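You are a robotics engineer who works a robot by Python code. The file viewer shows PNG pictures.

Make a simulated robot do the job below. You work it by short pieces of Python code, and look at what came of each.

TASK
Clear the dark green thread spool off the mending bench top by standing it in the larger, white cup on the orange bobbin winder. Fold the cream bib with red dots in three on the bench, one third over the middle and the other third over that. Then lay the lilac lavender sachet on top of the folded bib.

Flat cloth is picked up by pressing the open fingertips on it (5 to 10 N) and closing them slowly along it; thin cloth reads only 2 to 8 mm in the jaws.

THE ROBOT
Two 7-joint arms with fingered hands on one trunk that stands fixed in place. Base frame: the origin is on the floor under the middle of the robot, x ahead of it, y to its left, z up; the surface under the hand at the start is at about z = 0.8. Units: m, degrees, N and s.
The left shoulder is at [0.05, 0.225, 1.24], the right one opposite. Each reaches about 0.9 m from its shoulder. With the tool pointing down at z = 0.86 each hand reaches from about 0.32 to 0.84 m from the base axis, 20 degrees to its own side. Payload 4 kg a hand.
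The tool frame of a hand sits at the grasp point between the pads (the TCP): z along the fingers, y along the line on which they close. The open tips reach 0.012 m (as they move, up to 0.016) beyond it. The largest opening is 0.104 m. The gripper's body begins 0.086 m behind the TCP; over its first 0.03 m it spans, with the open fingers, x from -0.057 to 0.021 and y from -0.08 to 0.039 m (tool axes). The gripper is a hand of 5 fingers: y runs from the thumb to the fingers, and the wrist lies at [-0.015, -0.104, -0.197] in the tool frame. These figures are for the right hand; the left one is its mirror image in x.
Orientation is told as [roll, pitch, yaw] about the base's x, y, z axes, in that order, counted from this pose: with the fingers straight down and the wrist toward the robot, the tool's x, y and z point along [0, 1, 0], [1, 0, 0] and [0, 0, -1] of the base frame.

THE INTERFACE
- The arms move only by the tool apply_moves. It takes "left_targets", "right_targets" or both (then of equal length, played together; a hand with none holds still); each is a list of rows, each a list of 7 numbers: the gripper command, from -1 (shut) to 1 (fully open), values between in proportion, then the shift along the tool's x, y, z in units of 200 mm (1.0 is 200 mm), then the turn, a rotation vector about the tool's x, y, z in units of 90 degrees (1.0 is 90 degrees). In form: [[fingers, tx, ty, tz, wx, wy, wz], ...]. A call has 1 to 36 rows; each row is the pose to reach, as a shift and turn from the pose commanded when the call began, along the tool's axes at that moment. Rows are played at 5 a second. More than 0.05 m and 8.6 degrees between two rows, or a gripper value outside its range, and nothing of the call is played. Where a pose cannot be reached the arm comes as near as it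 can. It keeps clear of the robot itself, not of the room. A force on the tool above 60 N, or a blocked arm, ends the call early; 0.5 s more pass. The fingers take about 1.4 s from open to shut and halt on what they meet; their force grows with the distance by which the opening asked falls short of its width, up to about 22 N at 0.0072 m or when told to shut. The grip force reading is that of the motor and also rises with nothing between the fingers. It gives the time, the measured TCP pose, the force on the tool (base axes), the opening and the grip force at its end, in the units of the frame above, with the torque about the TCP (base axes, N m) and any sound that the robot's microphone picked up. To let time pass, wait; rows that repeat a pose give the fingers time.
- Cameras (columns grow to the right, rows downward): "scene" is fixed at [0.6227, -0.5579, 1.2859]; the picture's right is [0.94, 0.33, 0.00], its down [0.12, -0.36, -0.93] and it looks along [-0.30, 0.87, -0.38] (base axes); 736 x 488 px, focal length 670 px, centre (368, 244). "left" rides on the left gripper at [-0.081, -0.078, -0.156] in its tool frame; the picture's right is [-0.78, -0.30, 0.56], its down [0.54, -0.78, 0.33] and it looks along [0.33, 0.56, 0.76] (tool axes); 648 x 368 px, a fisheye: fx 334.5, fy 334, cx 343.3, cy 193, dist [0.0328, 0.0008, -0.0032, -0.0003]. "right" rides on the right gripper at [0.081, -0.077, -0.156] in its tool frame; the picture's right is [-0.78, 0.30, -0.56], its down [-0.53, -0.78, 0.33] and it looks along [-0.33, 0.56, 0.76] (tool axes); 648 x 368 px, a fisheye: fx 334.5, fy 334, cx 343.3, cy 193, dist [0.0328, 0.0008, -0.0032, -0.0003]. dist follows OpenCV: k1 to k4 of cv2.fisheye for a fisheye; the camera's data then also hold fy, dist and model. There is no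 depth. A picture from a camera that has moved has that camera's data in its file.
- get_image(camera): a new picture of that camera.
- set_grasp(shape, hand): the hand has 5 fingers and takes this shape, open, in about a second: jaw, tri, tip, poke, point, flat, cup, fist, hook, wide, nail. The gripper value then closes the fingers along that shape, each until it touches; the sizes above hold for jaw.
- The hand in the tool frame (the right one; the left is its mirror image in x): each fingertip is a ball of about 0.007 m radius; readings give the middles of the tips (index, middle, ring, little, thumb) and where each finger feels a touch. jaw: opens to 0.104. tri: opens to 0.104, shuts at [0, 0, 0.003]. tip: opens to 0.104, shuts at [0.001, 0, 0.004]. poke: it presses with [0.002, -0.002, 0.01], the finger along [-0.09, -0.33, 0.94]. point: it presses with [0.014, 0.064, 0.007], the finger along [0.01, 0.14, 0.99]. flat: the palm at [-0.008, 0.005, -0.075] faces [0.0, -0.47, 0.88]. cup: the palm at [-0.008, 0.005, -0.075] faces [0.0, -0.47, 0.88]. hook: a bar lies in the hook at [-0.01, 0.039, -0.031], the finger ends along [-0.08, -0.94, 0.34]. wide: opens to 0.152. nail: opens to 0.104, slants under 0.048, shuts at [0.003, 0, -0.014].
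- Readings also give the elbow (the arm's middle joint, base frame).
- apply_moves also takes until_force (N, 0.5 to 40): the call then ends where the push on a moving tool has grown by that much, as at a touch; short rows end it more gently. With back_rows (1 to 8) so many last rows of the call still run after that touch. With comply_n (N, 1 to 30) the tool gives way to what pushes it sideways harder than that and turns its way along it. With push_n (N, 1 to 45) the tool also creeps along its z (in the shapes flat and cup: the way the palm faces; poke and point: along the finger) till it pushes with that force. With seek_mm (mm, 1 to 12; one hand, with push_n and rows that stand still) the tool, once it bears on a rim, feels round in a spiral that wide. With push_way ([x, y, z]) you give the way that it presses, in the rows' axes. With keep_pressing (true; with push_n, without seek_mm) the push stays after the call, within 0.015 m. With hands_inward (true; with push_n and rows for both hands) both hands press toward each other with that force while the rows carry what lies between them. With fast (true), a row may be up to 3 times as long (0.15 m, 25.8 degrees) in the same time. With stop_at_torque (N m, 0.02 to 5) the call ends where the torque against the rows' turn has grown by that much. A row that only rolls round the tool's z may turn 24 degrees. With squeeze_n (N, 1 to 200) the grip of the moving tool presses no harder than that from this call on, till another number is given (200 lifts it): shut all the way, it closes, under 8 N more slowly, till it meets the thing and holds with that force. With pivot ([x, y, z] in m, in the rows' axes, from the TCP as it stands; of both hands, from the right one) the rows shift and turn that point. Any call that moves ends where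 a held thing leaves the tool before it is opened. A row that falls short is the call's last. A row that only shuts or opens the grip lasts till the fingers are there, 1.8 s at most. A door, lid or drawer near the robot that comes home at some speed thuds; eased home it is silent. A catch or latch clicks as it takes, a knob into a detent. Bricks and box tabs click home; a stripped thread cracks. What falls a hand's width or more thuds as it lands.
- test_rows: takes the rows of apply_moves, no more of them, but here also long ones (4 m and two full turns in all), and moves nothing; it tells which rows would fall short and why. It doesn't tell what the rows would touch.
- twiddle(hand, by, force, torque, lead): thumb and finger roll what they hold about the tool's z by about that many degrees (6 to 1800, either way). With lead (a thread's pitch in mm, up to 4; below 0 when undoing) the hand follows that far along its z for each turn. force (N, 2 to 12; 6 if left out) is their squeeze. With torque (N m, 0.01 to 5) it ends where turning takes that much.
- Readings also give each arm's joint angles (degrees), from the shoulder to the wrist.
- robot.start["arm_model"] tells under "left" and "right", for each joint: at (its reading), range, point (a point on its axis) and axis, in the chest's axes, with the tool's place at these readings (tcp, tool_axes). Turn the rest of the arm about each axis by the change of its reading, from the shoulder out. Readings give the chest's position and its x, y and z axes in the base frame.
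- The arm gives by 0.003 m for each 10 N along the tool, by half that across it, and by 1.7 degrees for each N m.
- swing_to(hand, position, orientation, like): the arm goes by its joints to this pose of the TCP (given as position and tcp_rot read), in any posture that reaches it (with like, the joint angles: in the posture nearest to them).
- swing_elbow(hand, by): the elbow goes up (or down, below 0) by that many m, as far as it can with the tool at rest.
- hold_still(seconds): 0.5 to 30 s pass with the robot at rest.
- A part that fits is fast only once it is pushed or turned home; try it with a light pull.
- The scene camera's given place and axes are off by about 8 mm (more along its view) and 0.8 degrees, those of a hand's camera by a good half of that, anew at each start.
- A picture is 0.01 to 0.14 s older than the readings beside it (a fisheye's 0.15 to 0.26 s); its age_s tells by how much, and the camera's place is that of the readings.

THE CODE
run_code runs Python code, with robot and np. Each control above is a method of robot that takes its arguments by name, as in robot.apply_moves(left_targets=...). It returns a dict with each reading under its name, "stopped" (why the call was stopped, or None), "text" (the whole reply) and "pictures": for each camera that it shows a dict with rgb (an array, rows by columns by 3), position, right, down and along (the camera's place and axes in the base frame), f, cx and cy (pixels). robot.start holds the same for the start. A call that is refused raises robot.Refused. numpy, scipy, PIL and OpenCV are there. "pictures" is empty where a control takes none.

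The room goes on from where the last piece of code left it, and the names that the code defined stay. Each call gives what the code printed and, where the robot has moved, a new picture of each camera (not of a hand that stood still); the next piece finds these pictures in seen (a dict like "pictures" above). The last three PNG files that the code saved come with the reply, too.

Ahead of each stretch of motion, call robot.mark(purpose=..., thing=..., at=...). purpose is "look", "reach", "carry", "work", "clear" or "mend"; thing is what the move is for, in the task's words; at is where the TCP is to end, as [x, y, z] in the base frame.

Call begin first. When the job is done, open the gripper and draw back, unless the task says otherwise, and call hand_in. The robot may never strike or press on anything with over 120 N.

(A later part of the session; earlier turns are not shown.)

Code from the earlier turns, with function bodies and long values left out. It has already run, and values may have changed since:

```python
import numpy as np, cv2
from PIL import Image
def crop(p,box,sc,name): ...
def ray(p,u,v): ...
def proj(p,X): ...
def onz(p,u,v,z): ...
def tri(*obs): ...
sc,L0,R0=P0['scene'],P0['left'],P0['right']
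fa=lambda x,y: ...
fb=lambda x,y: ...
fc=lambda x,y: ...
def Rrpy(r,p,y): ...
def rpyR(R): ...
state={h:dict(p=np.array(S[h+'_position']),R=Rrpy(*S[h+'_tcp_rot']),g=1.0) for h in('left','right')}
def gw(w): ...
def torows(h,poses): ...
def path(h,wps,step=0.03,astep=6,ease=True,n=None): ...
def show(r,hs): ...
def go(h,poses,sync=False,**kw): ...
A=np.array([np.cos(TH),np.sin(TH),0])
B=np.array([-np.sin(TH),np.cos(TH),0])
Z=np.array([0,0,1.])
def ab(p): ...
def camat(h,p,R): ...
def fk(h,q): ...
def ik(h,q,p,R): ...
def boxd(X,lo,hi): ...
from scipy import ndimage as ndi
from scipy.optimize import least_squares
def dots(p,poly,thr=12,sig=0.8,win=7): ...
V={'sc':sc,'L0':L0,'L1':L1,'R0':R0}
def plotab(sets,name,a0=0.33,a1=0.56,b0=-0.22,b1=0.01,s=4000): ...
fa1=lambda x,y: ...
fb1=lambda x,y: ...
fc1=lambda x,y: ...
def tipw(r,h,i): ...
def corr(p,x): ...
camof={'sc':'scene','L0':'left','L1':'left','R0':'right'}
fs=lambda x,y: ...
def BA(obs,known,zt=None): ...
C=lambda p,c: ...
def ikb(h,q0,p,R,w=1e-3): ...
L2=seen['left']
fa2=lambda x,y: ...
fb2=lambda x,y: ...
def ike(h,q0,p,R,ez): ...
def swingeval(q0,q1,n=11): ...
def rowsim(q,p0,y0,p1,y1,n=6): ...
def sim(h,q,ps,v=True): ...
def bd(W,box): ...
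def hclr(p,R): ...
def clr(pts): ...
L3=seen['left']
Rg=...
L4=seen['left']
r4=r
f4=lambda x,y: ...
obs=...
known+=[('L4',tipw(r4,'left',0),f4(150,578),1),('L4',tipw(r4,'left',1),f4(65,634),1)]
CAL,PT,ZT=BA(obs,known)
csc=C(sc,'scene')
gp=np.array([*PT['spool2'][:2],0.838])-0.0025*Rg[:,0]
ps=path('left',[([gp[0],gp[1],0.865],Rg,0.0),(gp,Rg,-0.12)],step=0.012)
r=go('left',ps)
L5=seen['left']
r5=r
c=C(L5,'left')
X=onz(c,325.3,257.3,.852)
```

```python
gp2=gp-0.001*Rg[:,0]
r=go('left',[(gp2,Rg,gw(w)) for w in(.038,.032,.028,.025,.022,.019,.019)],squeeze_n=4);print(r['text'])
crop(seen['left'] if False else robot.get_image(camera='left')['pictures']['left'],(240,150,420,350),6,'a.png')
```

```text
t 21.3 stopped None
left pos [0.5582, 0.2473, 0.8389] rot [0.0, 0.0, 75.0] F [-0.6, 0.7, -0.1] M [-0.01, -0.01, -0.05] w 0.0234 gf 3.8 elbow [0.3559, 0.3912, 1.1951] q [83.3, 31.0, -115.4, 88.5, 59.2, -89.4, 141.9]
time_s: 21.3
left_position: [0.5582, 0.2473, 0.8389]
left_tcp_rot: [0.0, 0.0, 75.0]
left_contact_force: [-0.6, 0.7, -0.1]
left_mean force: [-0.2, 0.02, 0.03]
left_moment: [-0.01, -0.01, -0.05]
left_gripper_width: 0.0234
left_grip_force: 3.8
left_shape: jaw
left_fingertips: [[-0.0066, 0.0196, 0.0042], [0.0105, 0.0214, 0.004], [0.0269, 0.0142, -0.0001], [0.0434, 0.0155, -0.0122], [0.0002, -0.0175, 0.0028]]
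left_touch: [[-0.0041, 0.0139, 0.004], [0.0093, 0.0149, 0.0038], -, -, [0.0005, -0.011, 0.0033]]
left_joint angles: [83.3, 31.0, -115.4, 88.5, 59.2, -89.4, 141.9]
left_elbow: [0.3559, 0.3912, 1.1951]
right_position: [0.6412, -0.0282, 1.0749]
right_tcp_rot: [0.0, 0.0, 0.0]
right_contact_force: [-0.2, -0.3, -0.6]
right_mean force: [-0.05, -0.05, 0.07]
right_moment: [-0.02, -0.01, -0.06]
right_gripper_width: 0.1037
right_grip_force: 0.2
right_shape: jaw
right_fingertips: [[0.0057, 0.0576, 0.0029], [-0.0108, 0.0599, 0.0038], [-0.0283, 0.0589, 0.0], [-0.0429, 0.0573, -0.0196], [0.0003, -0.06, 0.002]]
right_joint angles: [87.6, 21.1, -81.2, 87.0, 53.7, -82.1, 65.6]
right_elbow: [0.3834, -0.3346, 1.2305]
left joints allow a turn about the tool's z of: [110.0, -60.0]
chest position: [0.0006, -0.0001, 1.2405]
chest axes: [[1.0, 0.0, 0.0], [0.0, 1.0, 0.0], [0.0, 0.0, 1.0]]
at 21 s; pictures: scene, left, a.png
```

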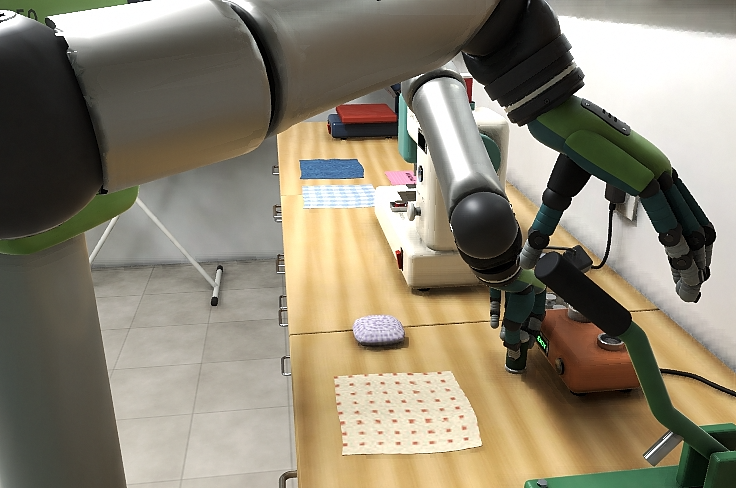

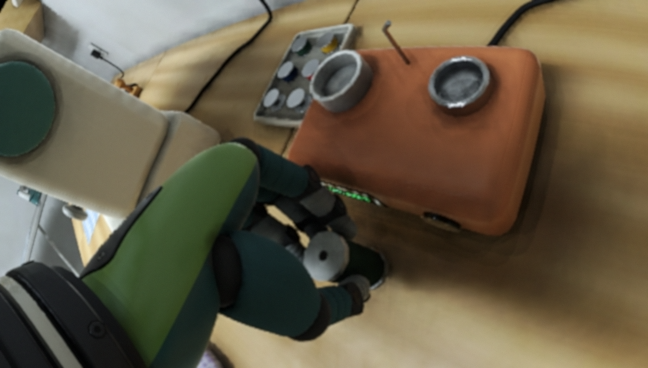

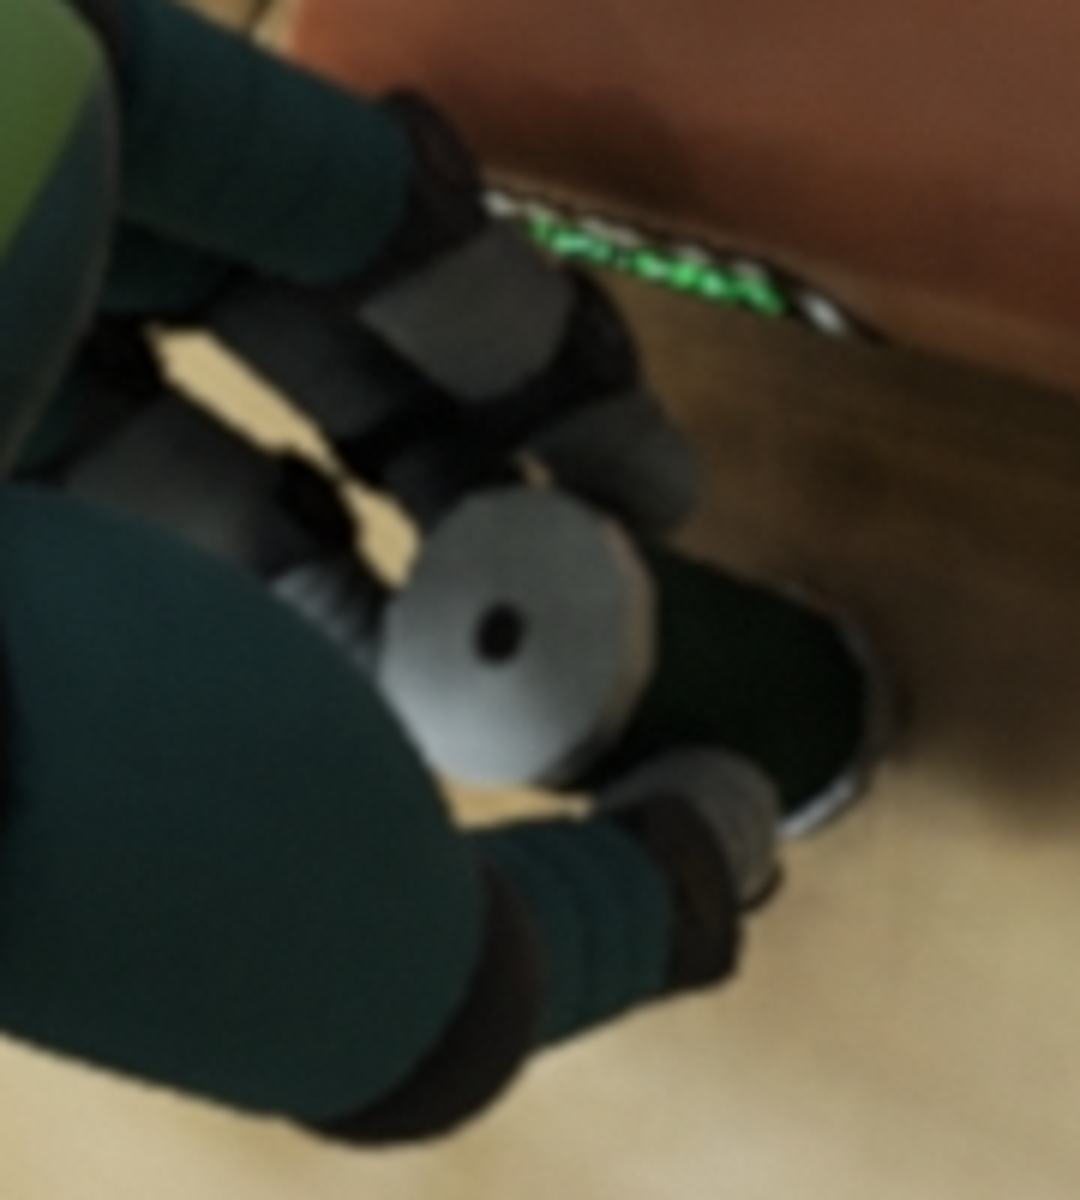

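```python
g=state['left']['g'];off=np.array([0.0022,0.002,0])
Rc=Rrpy(0,0,68)
hov=np.array([*PT['cup'][:2],0.912])+[0.0007,0.0003,0]-Rc@off
p0=state['left']['p']
ps=path('left',[(p0+[0,0,.045],Rg,g),(p0+[.012,.012,.082],Rrpy(0,0,73),g),(hov+[-.015,-.015,.013],Rc,g),(hov,Rc,g)],step=0.018)
sim('left',r['left_joint angles'],ps[-1:])
t=robot.test_rows(left_targets=torows('left',ps));print(t['text'])
robot.mark(purpose='carry',thing='dark green thread spool',at=(hov-[0,0,.017]).tolist())
r=go('left',ps);print(r.get('left_touch'))
L6=robot.get_image(camera='left')['pictures']['left'];r6=r
crop(L6,(260,170,440,340),6,'a.png');crop(robot.get_image(camera='scene')['pictures']['scene'],(510,230,650,360),7,'b.png')
```

```text
[ 0.7115 -0.0003  0.912 ] [ 0.  0. 68.] -0.63 [  91.   37. -115.   80.   61.  -83.  120.] 0.0 arm 0.133 hand 0.011
every row is in reach
left fingertips at the last pose, as now bent (base frame): [[0.647, 0.338, 0.908], [0.632, 0.346, 0.908], [0.614, 0.346, 0.912], [0.6, 0.354, 0.924], [0.628, 0.307, 0.909]]
t 24.2 stopped None
left pos [0.6326, 0.3229, 0.9138] rot [-0.1, -0.1, 68.3] F [-0.3, -0.5, -0.2] M [0.01, 0.0, 0.01] w 0.0228 gf 4.3 elbow [0.3395, 0.4212, 1.233] q [90.8, 37.0, -113.8, 80.2, 60.1, -83.3, 119.6]
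[[-0.0043, 0.0138, 0.0044], [0.0088, 0.015, 0.004], None, None, [0.0008, -0.011, 0.0026]]
at 24 s; pictures: scene, left, a.png, b.png
```

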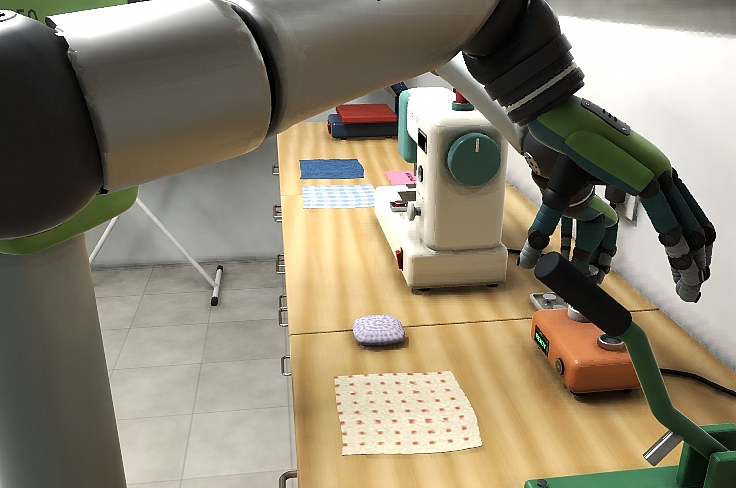

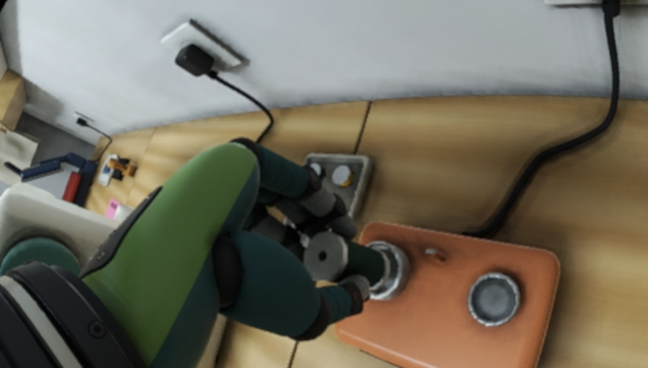

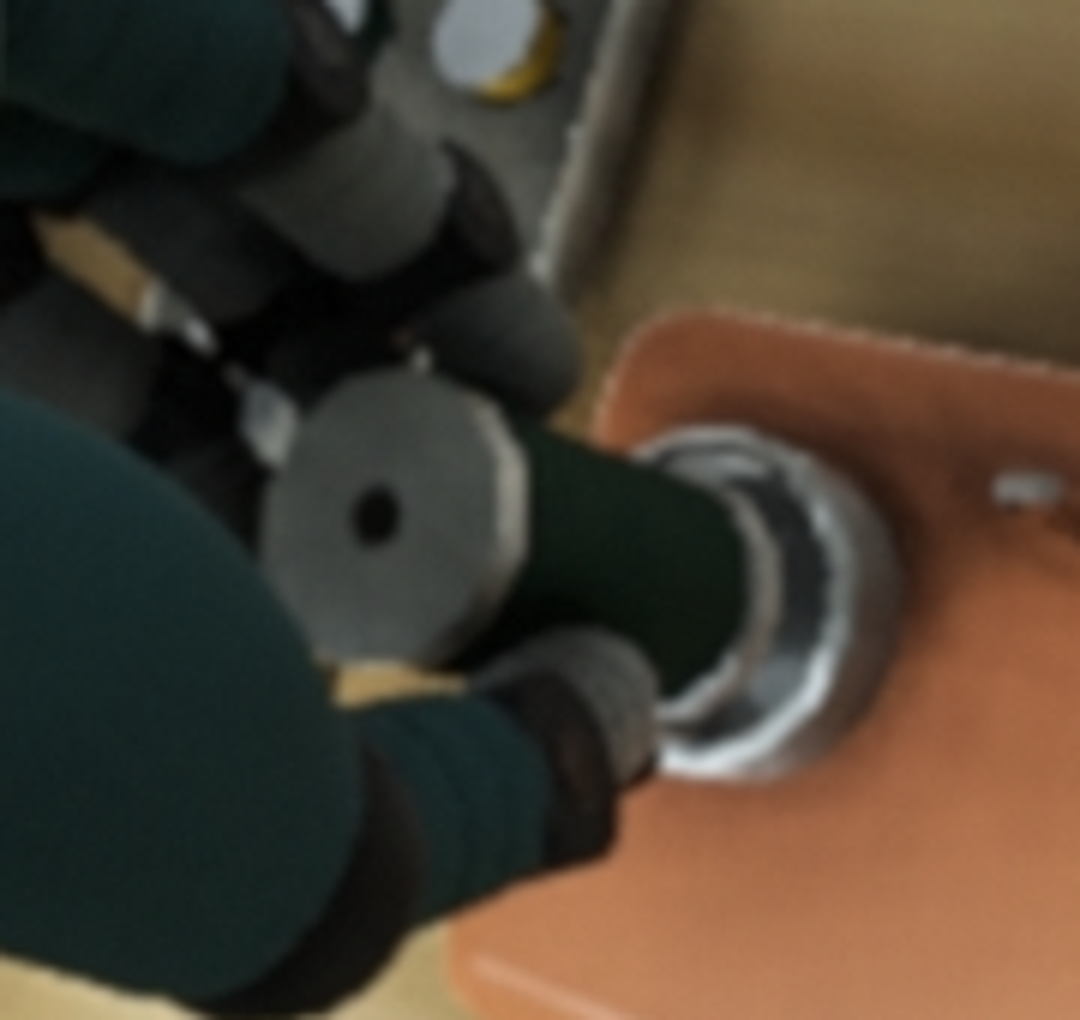

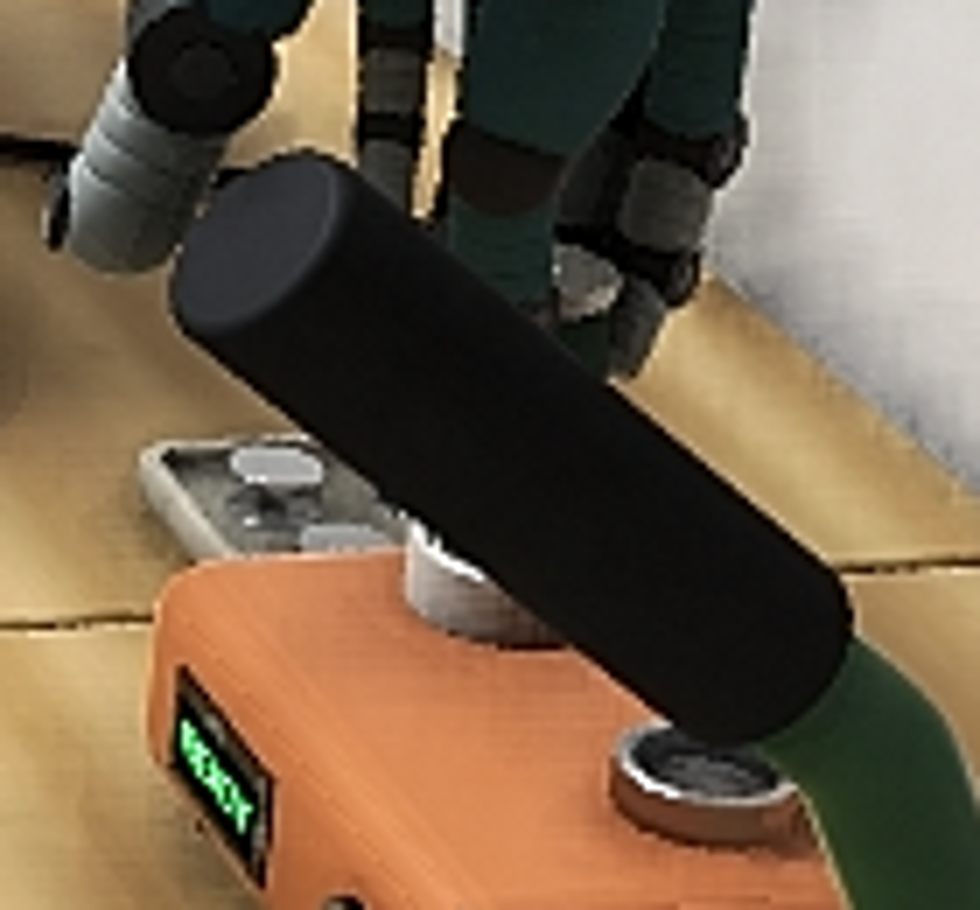

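```python
c=C(L6,'left');f6=lambda x,y:(260+(x+.5)/6-.5,170+(y+.5)/6-.5)
def circ(P,r=None):
    P=np.array(P)[:,:2]
    o=least_squares(lambda x:np.linalg.norm(P-x[:2],axis=1)-(r or x[2]),[*P.mean(0),.015]);return o.x
zb=r6['left_position'][2]-0.0375
sb=circ([onz(c,*f6(*p),zb) for p in[(735,495),(768,545),(778,600),(765,655),(720,708),(675,728)]],0.0135)
co=circ([onz(c,*f6(*p),.868) for p in[(640,448),(690,428),(740,433),(800,470),(840,540),(848,620),(825,700),(770,755),(715,778),(665,770)]])
ci=circ([onz(c,*f6(*p),.868) for p in[(700,450),(760,470),(815,540),(828,600),(805,675),(755,730),(700,748)]])
print(sb,co,ci,onz(c,*f6(376,516),zb+.0505))
```

```text
[0.6322 0.3243 0.015 ] [0.6319 0.3268 0.0202] [0.6319 0.3271 0.0173] [0.6313 0.3259 0.9268]
at 24 s; pictures: none, as the robot has not moved
```

```python
p0=state['left']['p']+[0,0.0017,0]
ps=[(np.array([p0[0],p0[1],z]),Rc,g) for z in(.909,.905,.901,.898,.895,.893,.891,.889)]
r=go('left',ps,until_force=1.8);print(r.get('left_touch'))
L7=robot.get_image(camera='left')['pictures']['left'];crop(L7,(260,170,440,340),6,'a.png')
```

```text
t 26.0 stopped stopped in row 7 (left hand): the force on the tool changed by as much as was asked; the commanded pose now lies on the row's line, as far along as the tool got
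left pos [0.6341, 0.3246, 0.8964] rot [-0.1, -0.2, 68.3] F [0.7, -0.1, 0.4] M [0.0, -0.01, -0.01] w 0.0225 gf 4.4 elbow [0.3434, 0.4177, 1.2263] q [88.8, 36.5, -113.7, 78.8, 59.0, -82.0, 120.0]
[[-0.0041, 0.0135, 0.0033], [0.0088, 0.0155, 0.0031], None, None, [0.0012, -0.0115, 0.0034]]
at 26 s; pictures: scene, left, a.png
```

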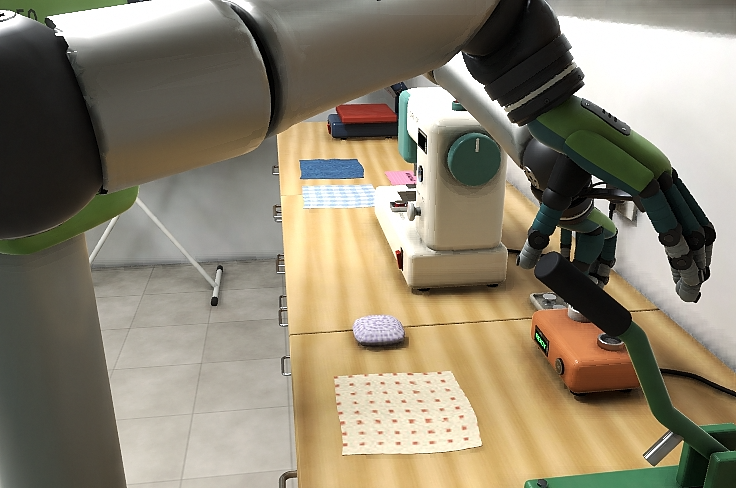

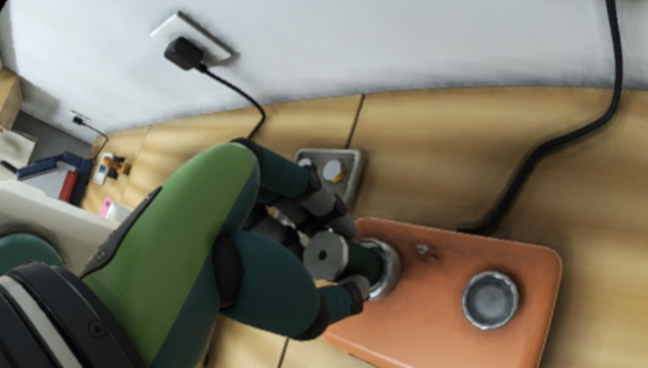

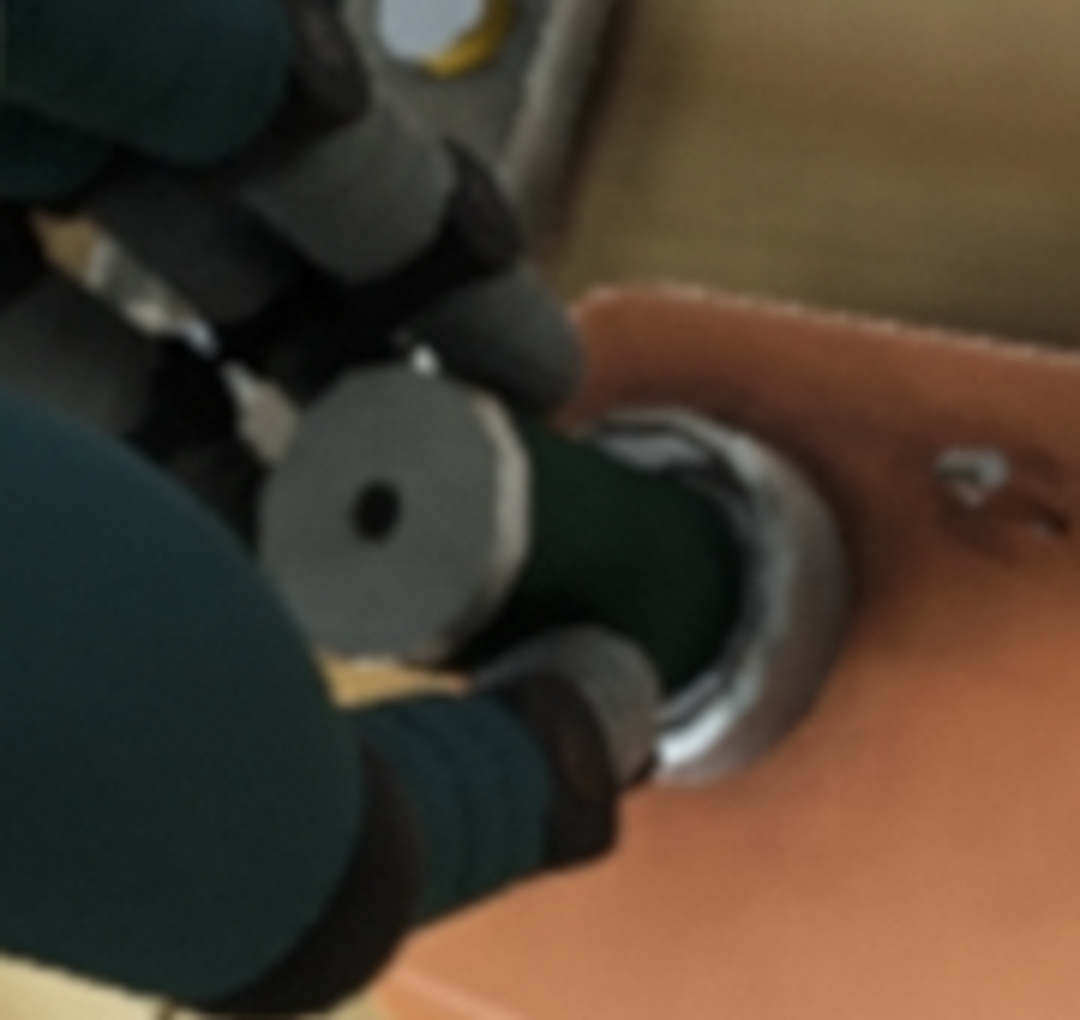

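```python
def projN(p,X):
    q=X-p['position'];c=np.stack([q@p['right'],q@p['down'],q@p['along']],-1)
    if p.get('model')=='fisheye':
        r=np.hypot(c[...,0],c[...,1])+1e-12;th=np.arctan2(r,c[...,2]);k=p['dist'];td=th*(1+k[0]*th**2+k[1]*th**4+k[2]*th**6+k[3]*th**8)
        return p['cx']+p['f']*td*c[...,0]/r,p['cy']+p['fy']*td*c[...,1]/r
    return p['cx']+p['f']*c[...,0]/c[...,2],p['cy']+p['f']*c[...,1]/c[...,2]
def topview(c,z=0.8015,a0=0.32,a1=0.56,b0=-0.22,b1=0.02,s=3000,grid=True):
    aa,bb=np.meshgrid(np.arange(a1,a0,-1/s),np.arange(b1,b0,-1/s),indexing='ij')
    X=aa[...,None]*A+bb[...,None]*B+z*Z;u,v=projN(c,X)
    im=cv2.remap(np.ascontiguousarray(c['rgb']),u.astype(np.float32),v.astype(np.float32),cv2.INTER_CUBIC)
    if grid:
        for a in np.arange(np.ceil(a0/.02)*.02,a1,.02):
            y=int((a1-a)*s);cv2.line(im,(0,y),(12,y),(0,0,255),1);cv2.putText(im,f'{a:.2f}',(14,y+4),0,.4,(0,0,255),1)
            for b in np.arange(np.ceil(b0/.02)*.02,b1,.02): cv2.circle(im,(int((b1-b)*s),y),1,(0,0,255),-1)
        for b in np.arange(np.ceil(b0/.02)*.02,b1,.02):
            x=int((b1-b)*s);cv2.line(im,(x,0),(x,12),(0,0,255),1);cv2.putText(im,f'{b:.2f}',(x-18,24),0,.4,(0,0,255),1)
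    return im
Image.fromarray(np.hstack([topview(C(L2,'left')),topview(csc)])).save('a.png')
Image.fromarray(topview(C(L3,'left'),a0=.28,b1=.14)).save('b.png')
crop(L2,(480,0,648,320),4,'c.png')
```

```text
at 26 s; pictures: a.png, b.png, c.png
```

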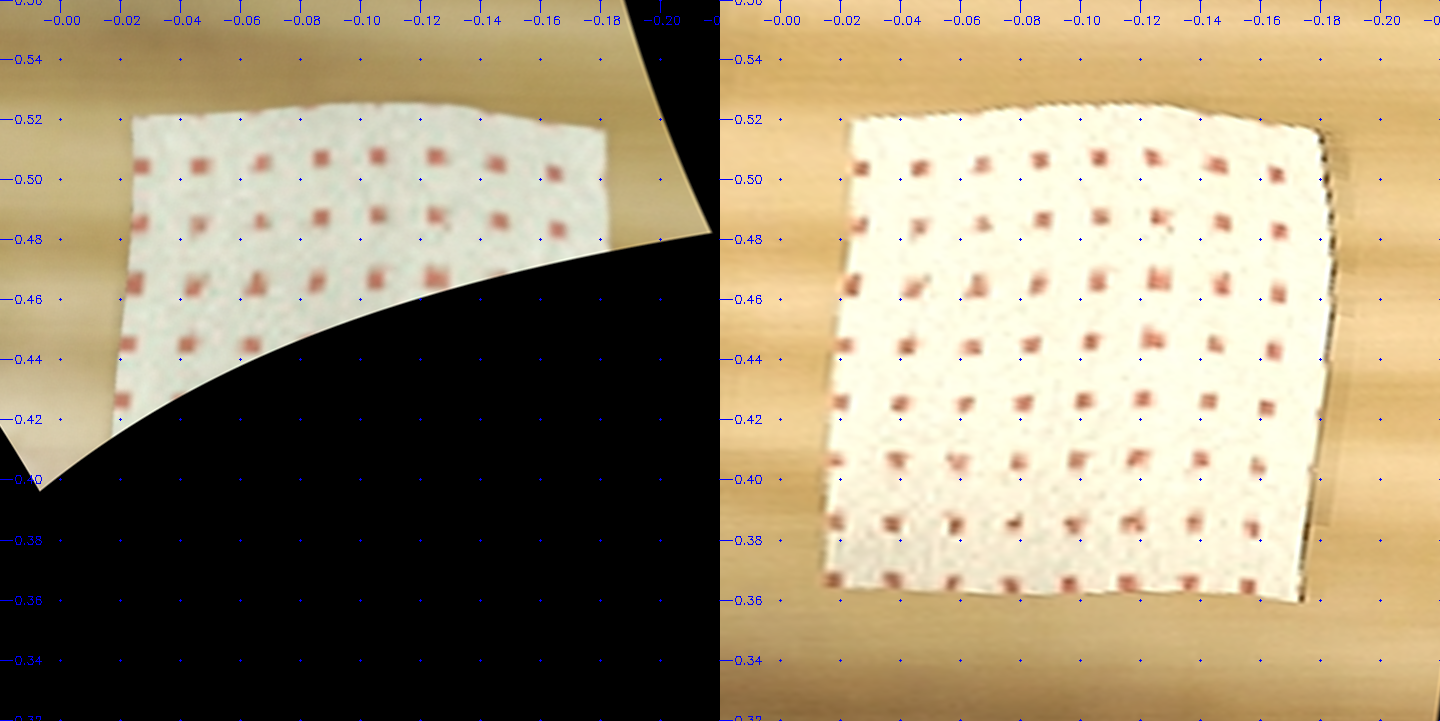

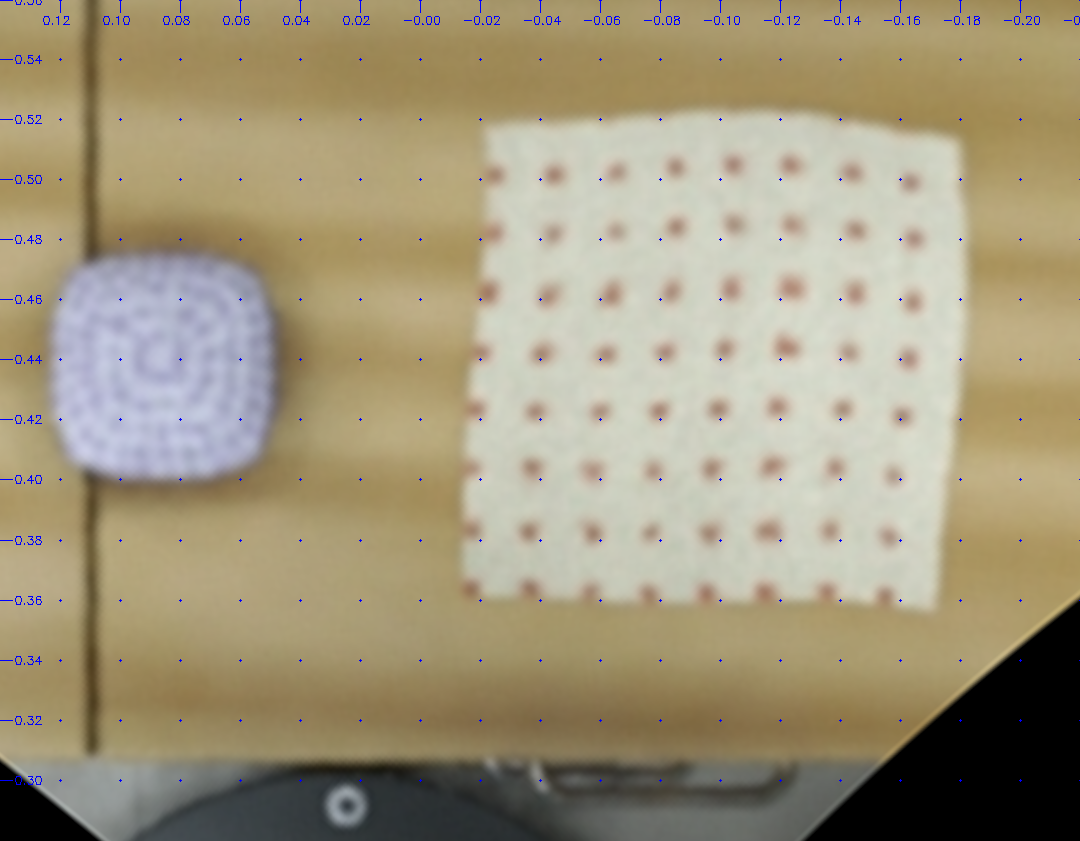

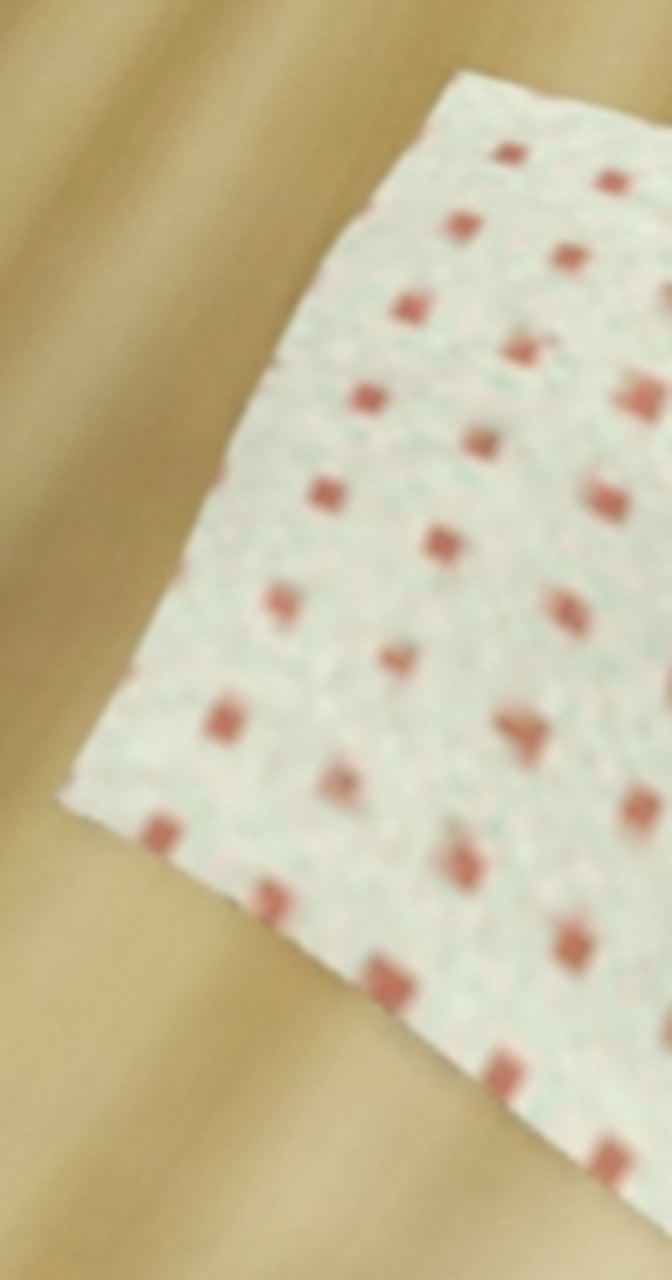

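```python
s=4000
im=topview(C(L2,'left'),a0=.505,a1=.535,b0=-.19,b1=-.015,s=s,grid=False).astype(float)
bl=ndi.gaussian_filter(im[...,2],(1,3))
es=[]
for j in range(im.shape[1]):
    col=bl[:,j];th=(col[:10].mean()+170)/2;k=np.argmax(col>th)
    es.append(.535-(k-1+(th-col[k-1])/(col[k]-col[k-1]))/s if k>0 else np.nan)
es=np.array(es);bs=-.015-np.arange(len(es))/s
pl=np.full((500,len(es)*2,3),255,np.uint8)
for j,e in enumerate(es):
    if np.isfinite(e): cv2.circle(pl,(2*j,int((.527-e)*40000)),1,(0,0,0),-1)
for b in np.arange(-.18,-.01,.01): cv2.putText(pl,f'{b:.2f}',(int((-.015-b)*s*2)-20,490),0,.4,(0,0,255),1);cv2.line(pl,(int((-.015-b)*s*2),0),(int((-.015-b)*s*2),475),(200,200,255),1)
Image.fromarray(pl).save('a.png')
```

```text
at 26 s; pictures: a.png
```

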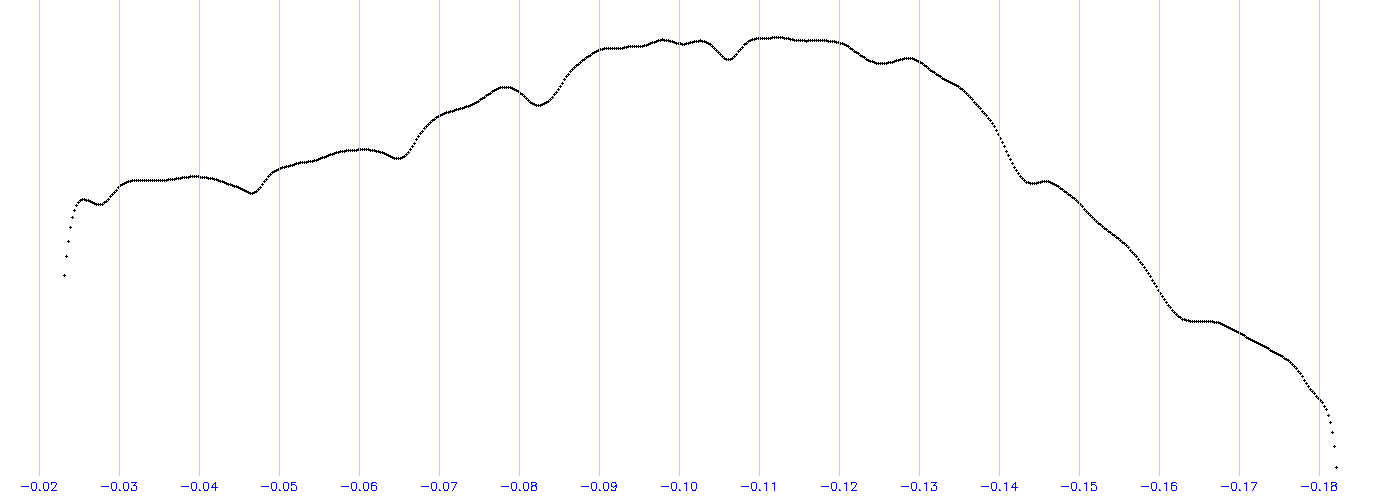

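```python
YW=24.5;U=np.array([np.cos(np.radians(YW)),np.sin(np.radians(YW)),0]);W_=np.array([-U[1],U[0],0])
def xy(a,b,z): return a*A+b*B+z*Z
E0=xy(.3615,-.094,0);Rf=Rrpy(0,0,YW)
pin1=E0+U*(0.003+0.019)-W_*0.002
p0=state['left']['p'];Rc=state['left']['R']
ps1=[(p0,Rc,gw(.028)),(p0,Rc,gw(.038)),(p0+[0,0,.002],Rc,gw(.046)),(p0+[0,0,.012],Rc,gw(.048)),(p0+[0,0,.028],Rc,gw(.048)),(p0+[0,0,.044],Rc,gw(.048))]
keep=dict(state['left']);state['left'].update(p=ps1[-1][0],g=ps1[-1][2])
ps2=path('left',[(p0+[-.05,-.045,.065],Rrpy(0,0,60),gw(.044)),(pin1+[.04,.035,.895],Rrpy(0,0,32),gw(.03)),(pin1+[0,0,.83],Rf,gw(.024))],step=.035)
state['left'].update(keep)
sim('left',r['left_joint angles'],ps2+[(pin1+[0,0,.812],Rf,0)])
t=robot.test_rows(left_targets=torows('left',ps1+ps2));print(t['text'])
```

```text
[ 0.697  -0.0026  0.9476] [-0. -0. 66.] -0.09 [  94.   39. -113.   86.   61.  -87.  119.] 0.0 arm 0.148 hand 0.046
[ 0.6769 -0.0079  0.9558] [-0. -0. 64.] -0.12 [  95.   40. -113.   91.   60.  -88.  120.] 0.0 arm 0.154 hand 0.055
[ 0.653  -0.0144  0.9612] [-0. -0. 61.] -0.15 [  96.   41. -113.   97.   60.  -89.  121.] 0.0 arm 0.158 hand 0.059
[ 0.6257 -0.0225  0.9605] [ 0.  0. 57.] -0.18 [  97.   42. -113.  102.   59.  -90.  122.] 0.0 arm 0.16 hand 0.052
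[ 0.5949 -0.0322  0.9565] [ 0.  0. 53.] -0.22 [  97.   41. -113.  108.   57.  -90.  125.] 0.0 arm 0.161 hand 0.044
[ 0.562  -0.043   0.9492] [ 0.  0. 49.] -0.25 [  96.   40. -114.  113.   55.  -91.  127.] 0.0 arm 0.162 hand 0.035
[ 0.5287 -0.0542  0.9391] [ 0.  0. 45.] -0.29 [  95.   38. -115.  118.   53.  -92.  129.] 0.0 arm 0.162 hand 0.027
[ 0.4965 -0.0649  0.9268] [ 0.  0. 40.] -0.33 [  93.   36. -116.  121.   51.  -93.  132.] 0.0 arm 0.158 hand 0.021
[ 0.4672 -0.0743  0.9132] [ 0.  0. 36.] -0.37 [  91.   33. -117.  124.   48.  -93.  134.] 0.0 arm 0.154 hand 0.046
[ 0.442  -0.0819  0.8993] [ 0.  0. 33.] -0.41 [  89.   30. -118.  125.   46.  -94.  136.] 0.0 arm 0.149 hand 0.076
[ 0.4215 -0.0876  0.884 ] [ 0.  0. 30.] -0.45 [  87.   28. -119.  126.   43.  -94.  138.] 0.0 arm 0.142 hand 0.073
[ 0.4051 -0.0918  0.8643] [ 0.  0. 28.] -0.48 [  85.   25. -121.  125.   40.  -94.  139.] 0.0 arm 0.133 hand 0.053
[ 0.3925 -0.0949  0.8451] [ 0.  0. 26.] -0.51 [  82.   23. -123.  124.   37.  -94.  140.] 0.0 arm 0.128 hand 0.034
[ 0.3834 -0.097   0.83  ] [ 0.  0. 25.] -0.54 [  80.   22. -124.  123.   35.  -93.  141.] 0.0 arm 0.124 hand 0.019
[ 0.3834 -0.097   0.812 ] [ 0.  0. 24.] 0 [  79.   21. -125.  121.   33.  -92.  141.] 0.0 arm 0.119 hand 0.001
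every row is in reach
left fingertips at the last pose, as now bent (base frame): [[0.404, 0.091, 0.827], [0.399, 0.107, 0.827], [0.386, 0.119, 0.831], [0.381, 0.135, 0.843], [0.369, 0.082, 0.828]]
at 26 s; pictures: scene
```

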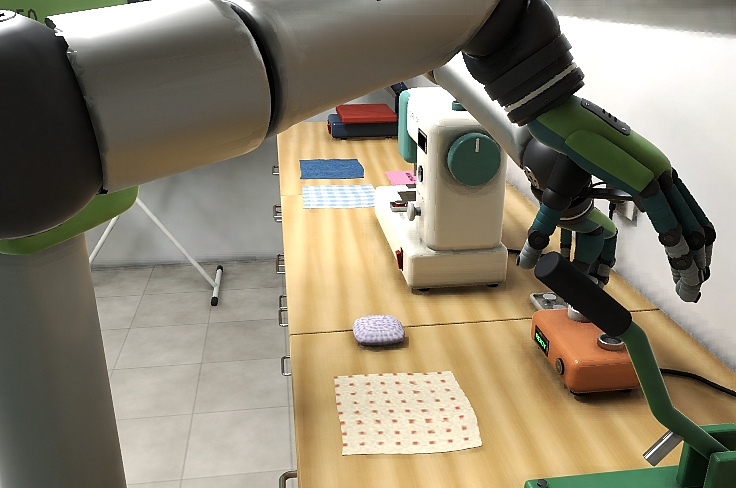

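```python
robot.mark(purpose='clear',thing='dark green thread spool',at=ps1[-1][0].tolist())
r=go('left',ps1)
L8=r['pictures'].get('left')
robot.mark(purpose='reach',thing='cream bib with red dots',at=(pin1+[0,0,.83]).tolist())
r=go('left',ps2);r9=r;print(r['left_fingertips'])
L9=robot.get_image(camera='left')['pictures']['left'];sc9=robot.get_image(camera='scene')['pictures']['scene']
if L8: crop(L8,(260,170,480,368),5,'a.png')
Image.fromarray(topview(C(L9,'left'))).save('b.png')
crop(sc9,(290,260,650,488),3,'c.png')
```

```text
t 28.7 stopped None
left pos [0.6331, 0.3249, 0.9398] rot [-0.1, -0.2, 68.4] F [-0.7, 0.1, -0.1] M [0.03, 0.04, 0.05] w 0.0463 gf 0.0 elbow [0.3345, 0.4304, 1.2462] q [92.6, 38.4, -111.5, 81.9, 60.4, -86.2, 117.9]
t 32.0 stopped None
left pos [0.3844, 0.0885, 0.8307] rot [-0.2, 0.4, 24.1] F [-0.2, 1.7, -0.5] M [-0.02, 0.01, 0.05] w 0.0255 gf 0.1 elbow [0.3732, 0.3436, 1.1727] q [80.5, 22.5, -123.9, 123.9, 34.2, -92.8, 140.0]
[[-0.0057, 0.0199, 0.0041], [0.0111, 0.0203, 0.0039], [0.0264, 0.02, -0.0007], [0.0433, 0.0217, -0.0117], [0.0, -0.0207, 0.0031]]
at 32 s; pictures: scene, left, b.png, c.png
```

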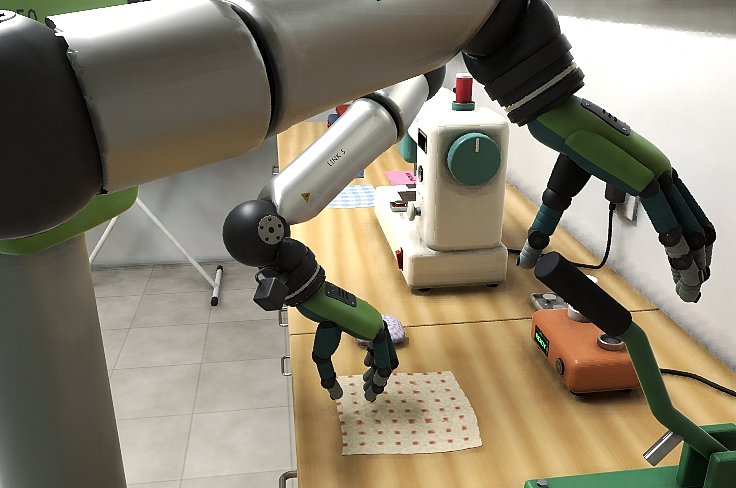

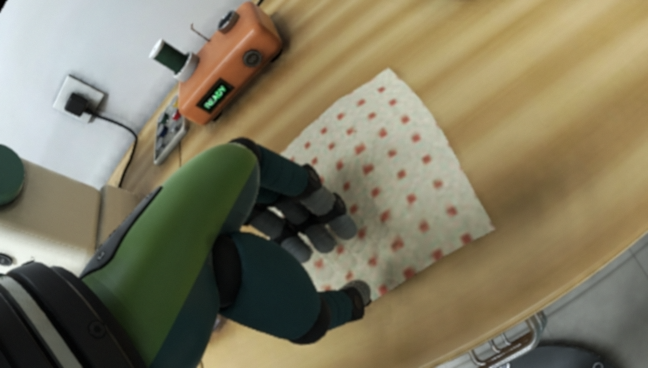

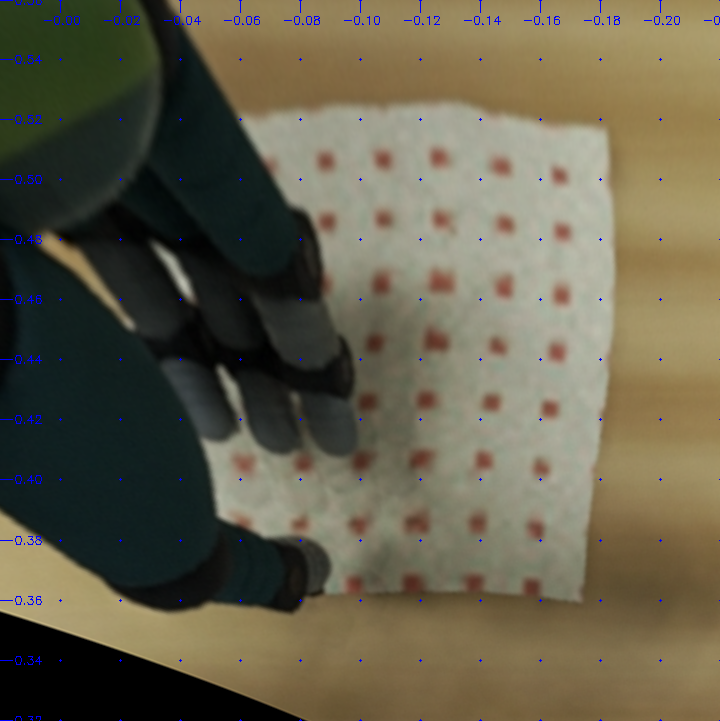

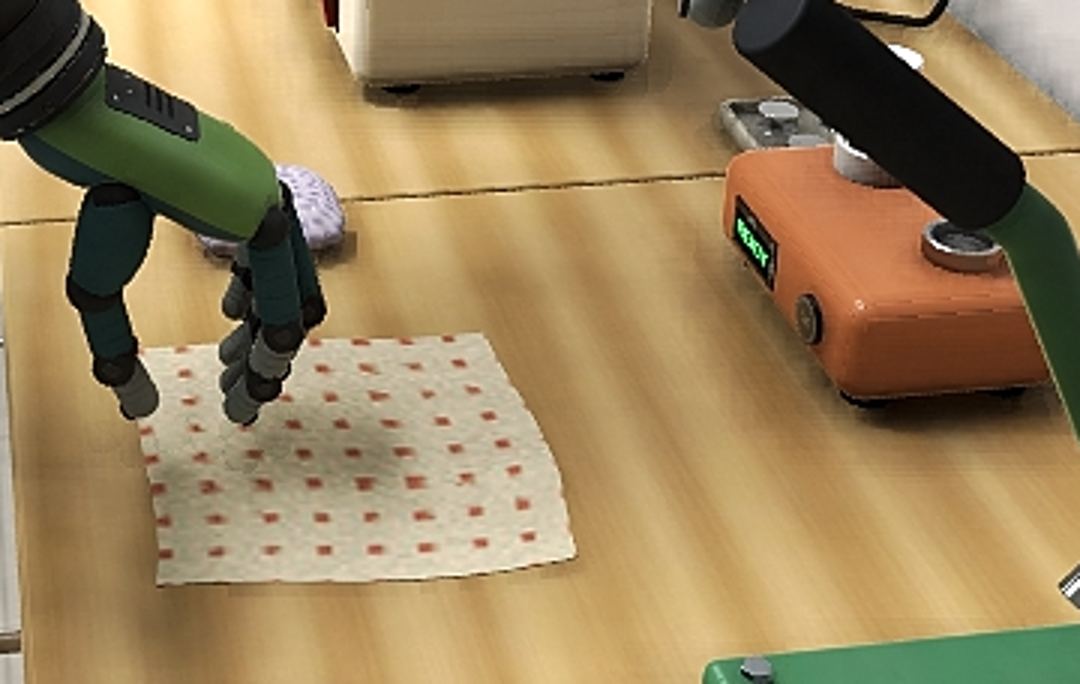

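```python
pin1=pin1+U*0.0025;g0=state['left']['g']
robot.mark(purpose='reach',thing='cream bib with red dots',at=(pin1+[0,0,.812]).tolist())
r=go('left',[(pin1+[0,0,z],Rf,g0) for z in(.825,.82,.816,.813,.811,.809)],until_force=3);print(r.get('left_touch'))
p0=state['left']['p'];R_=state['left']['R']
ws=[.024,.024,.024,.021,.018,.015,.012,.009,.006,.003,0,0,0]
r=go('left',[(p0,R_,gw(w)) for w in ws],push_n=6,squeeze_n=12);print(r['text'])
def look(box=(310,330,510,470),lb=(250,60,530,340)):
    Lx=robot.get_image(camera='left')['pictures']['left'];sx=robot.get_image(camera='scene')['pictures']['scene']
    crop(sx,box,6,'a.png');crop(Lx,lb,4,'b.png');return Lx,sx
L10,sc10=look()
```

```text
t 33.9 stopped stopped in row 6 (left hand): the force on the tool changed by as much as was asked; the commanded pose now lies on the row's line, as far along as the tool got
left pos [0.3873, 0.0898, 0.8125] rot [-0.2, 0.4, 24.1] F [0.4, 0.5, 1.8] M [0.03, -0.03, 0.0] w 0.0259 gf 0.0 elbow [0.3714, 0.345, 1.1627] q [78.4, 22.3, -124.7, 121.4, 32.1, -91.5, 139.8]
None
t 37.3 stopped None
left pos [0.3868, 0.0897, 0.8107] rot [-0.3, 0.3, 24.2] F [-0.2, 0.6, 5.4] M [-0.02, -0.05, 0.0] w 0.0084 gf 12.4 elbow [0.3692, 0.3415, 1.1577] q [78.1, 22.3, -124.7, 121.2, 31.7, -91.6, 139.8]
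time_s: 37.3
left_position: [0.3868, 0.0897, 0.8107]
left_tcp_rot: [-0.3, 0.3, 24.2]
left_contact_force: [-0.2, 0.6, 5.4]
left_mean force: [0.33, 0.59, 5.45]
left_moment: [-0.02, -0.05, 0.0]
left_gripper_width: 0.0084
left_grip_force: 12.4
left_shape: jaw
left_fingertips: [[-0.0062, 0.009, 0.0025], [0.011, 0.0065, 0.0017], [0.0284, 0.0059, -0.0005], [0.0433, 0.0073, -0.0122], [-0.0009, -0.0053, 0.0008]]
left_joint angles: [78.1, 22.3, -124.7, 121.2, 31.7, -91.6, 139.8]
left_elbow: [0.3692, 0.3415, 1.1577]
right_position: [0.6411, -0.0282, 1.075]
right_tcp_rot: [0.0, 0.0, 0.0]
right_contact_force: [-0.7, 0.0, 0.3]
right_mean force: [0.09, 0.07, -0.11]
right_moment: [0.0, 0.03, 0.04]
right_gripper_width: 0.1037
right_grip_force: 0.1
right_shape: jaw
right_fingertips: [[0.0057, 0.0576, 0.0029], [-0.0108, 0.0599, 0.0038], [-0.0283, 0.0589, 0.0], [-0.0429, 0.0573, -0.0196], [0.0003, -0.06, 0.002]]
right_joint angles: [87.5, 21.1, -81.2, 87.1, 53.7, -82.1, 65.6]
right_elbow: [0.3834, -0.3346, 1.2305]
left joints allow a turn about the tool's z of: [100.0, -50.0]
chest position: [0.0004, -0.0001, 1.2405]
chest axes: [[1.0, 0.0, 0.0002], [0.0, 1.0, 0.0], [-0.0002, 0.0, 1.0]]
at 37 s; pictures: scene, left, a.png, b.png
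```

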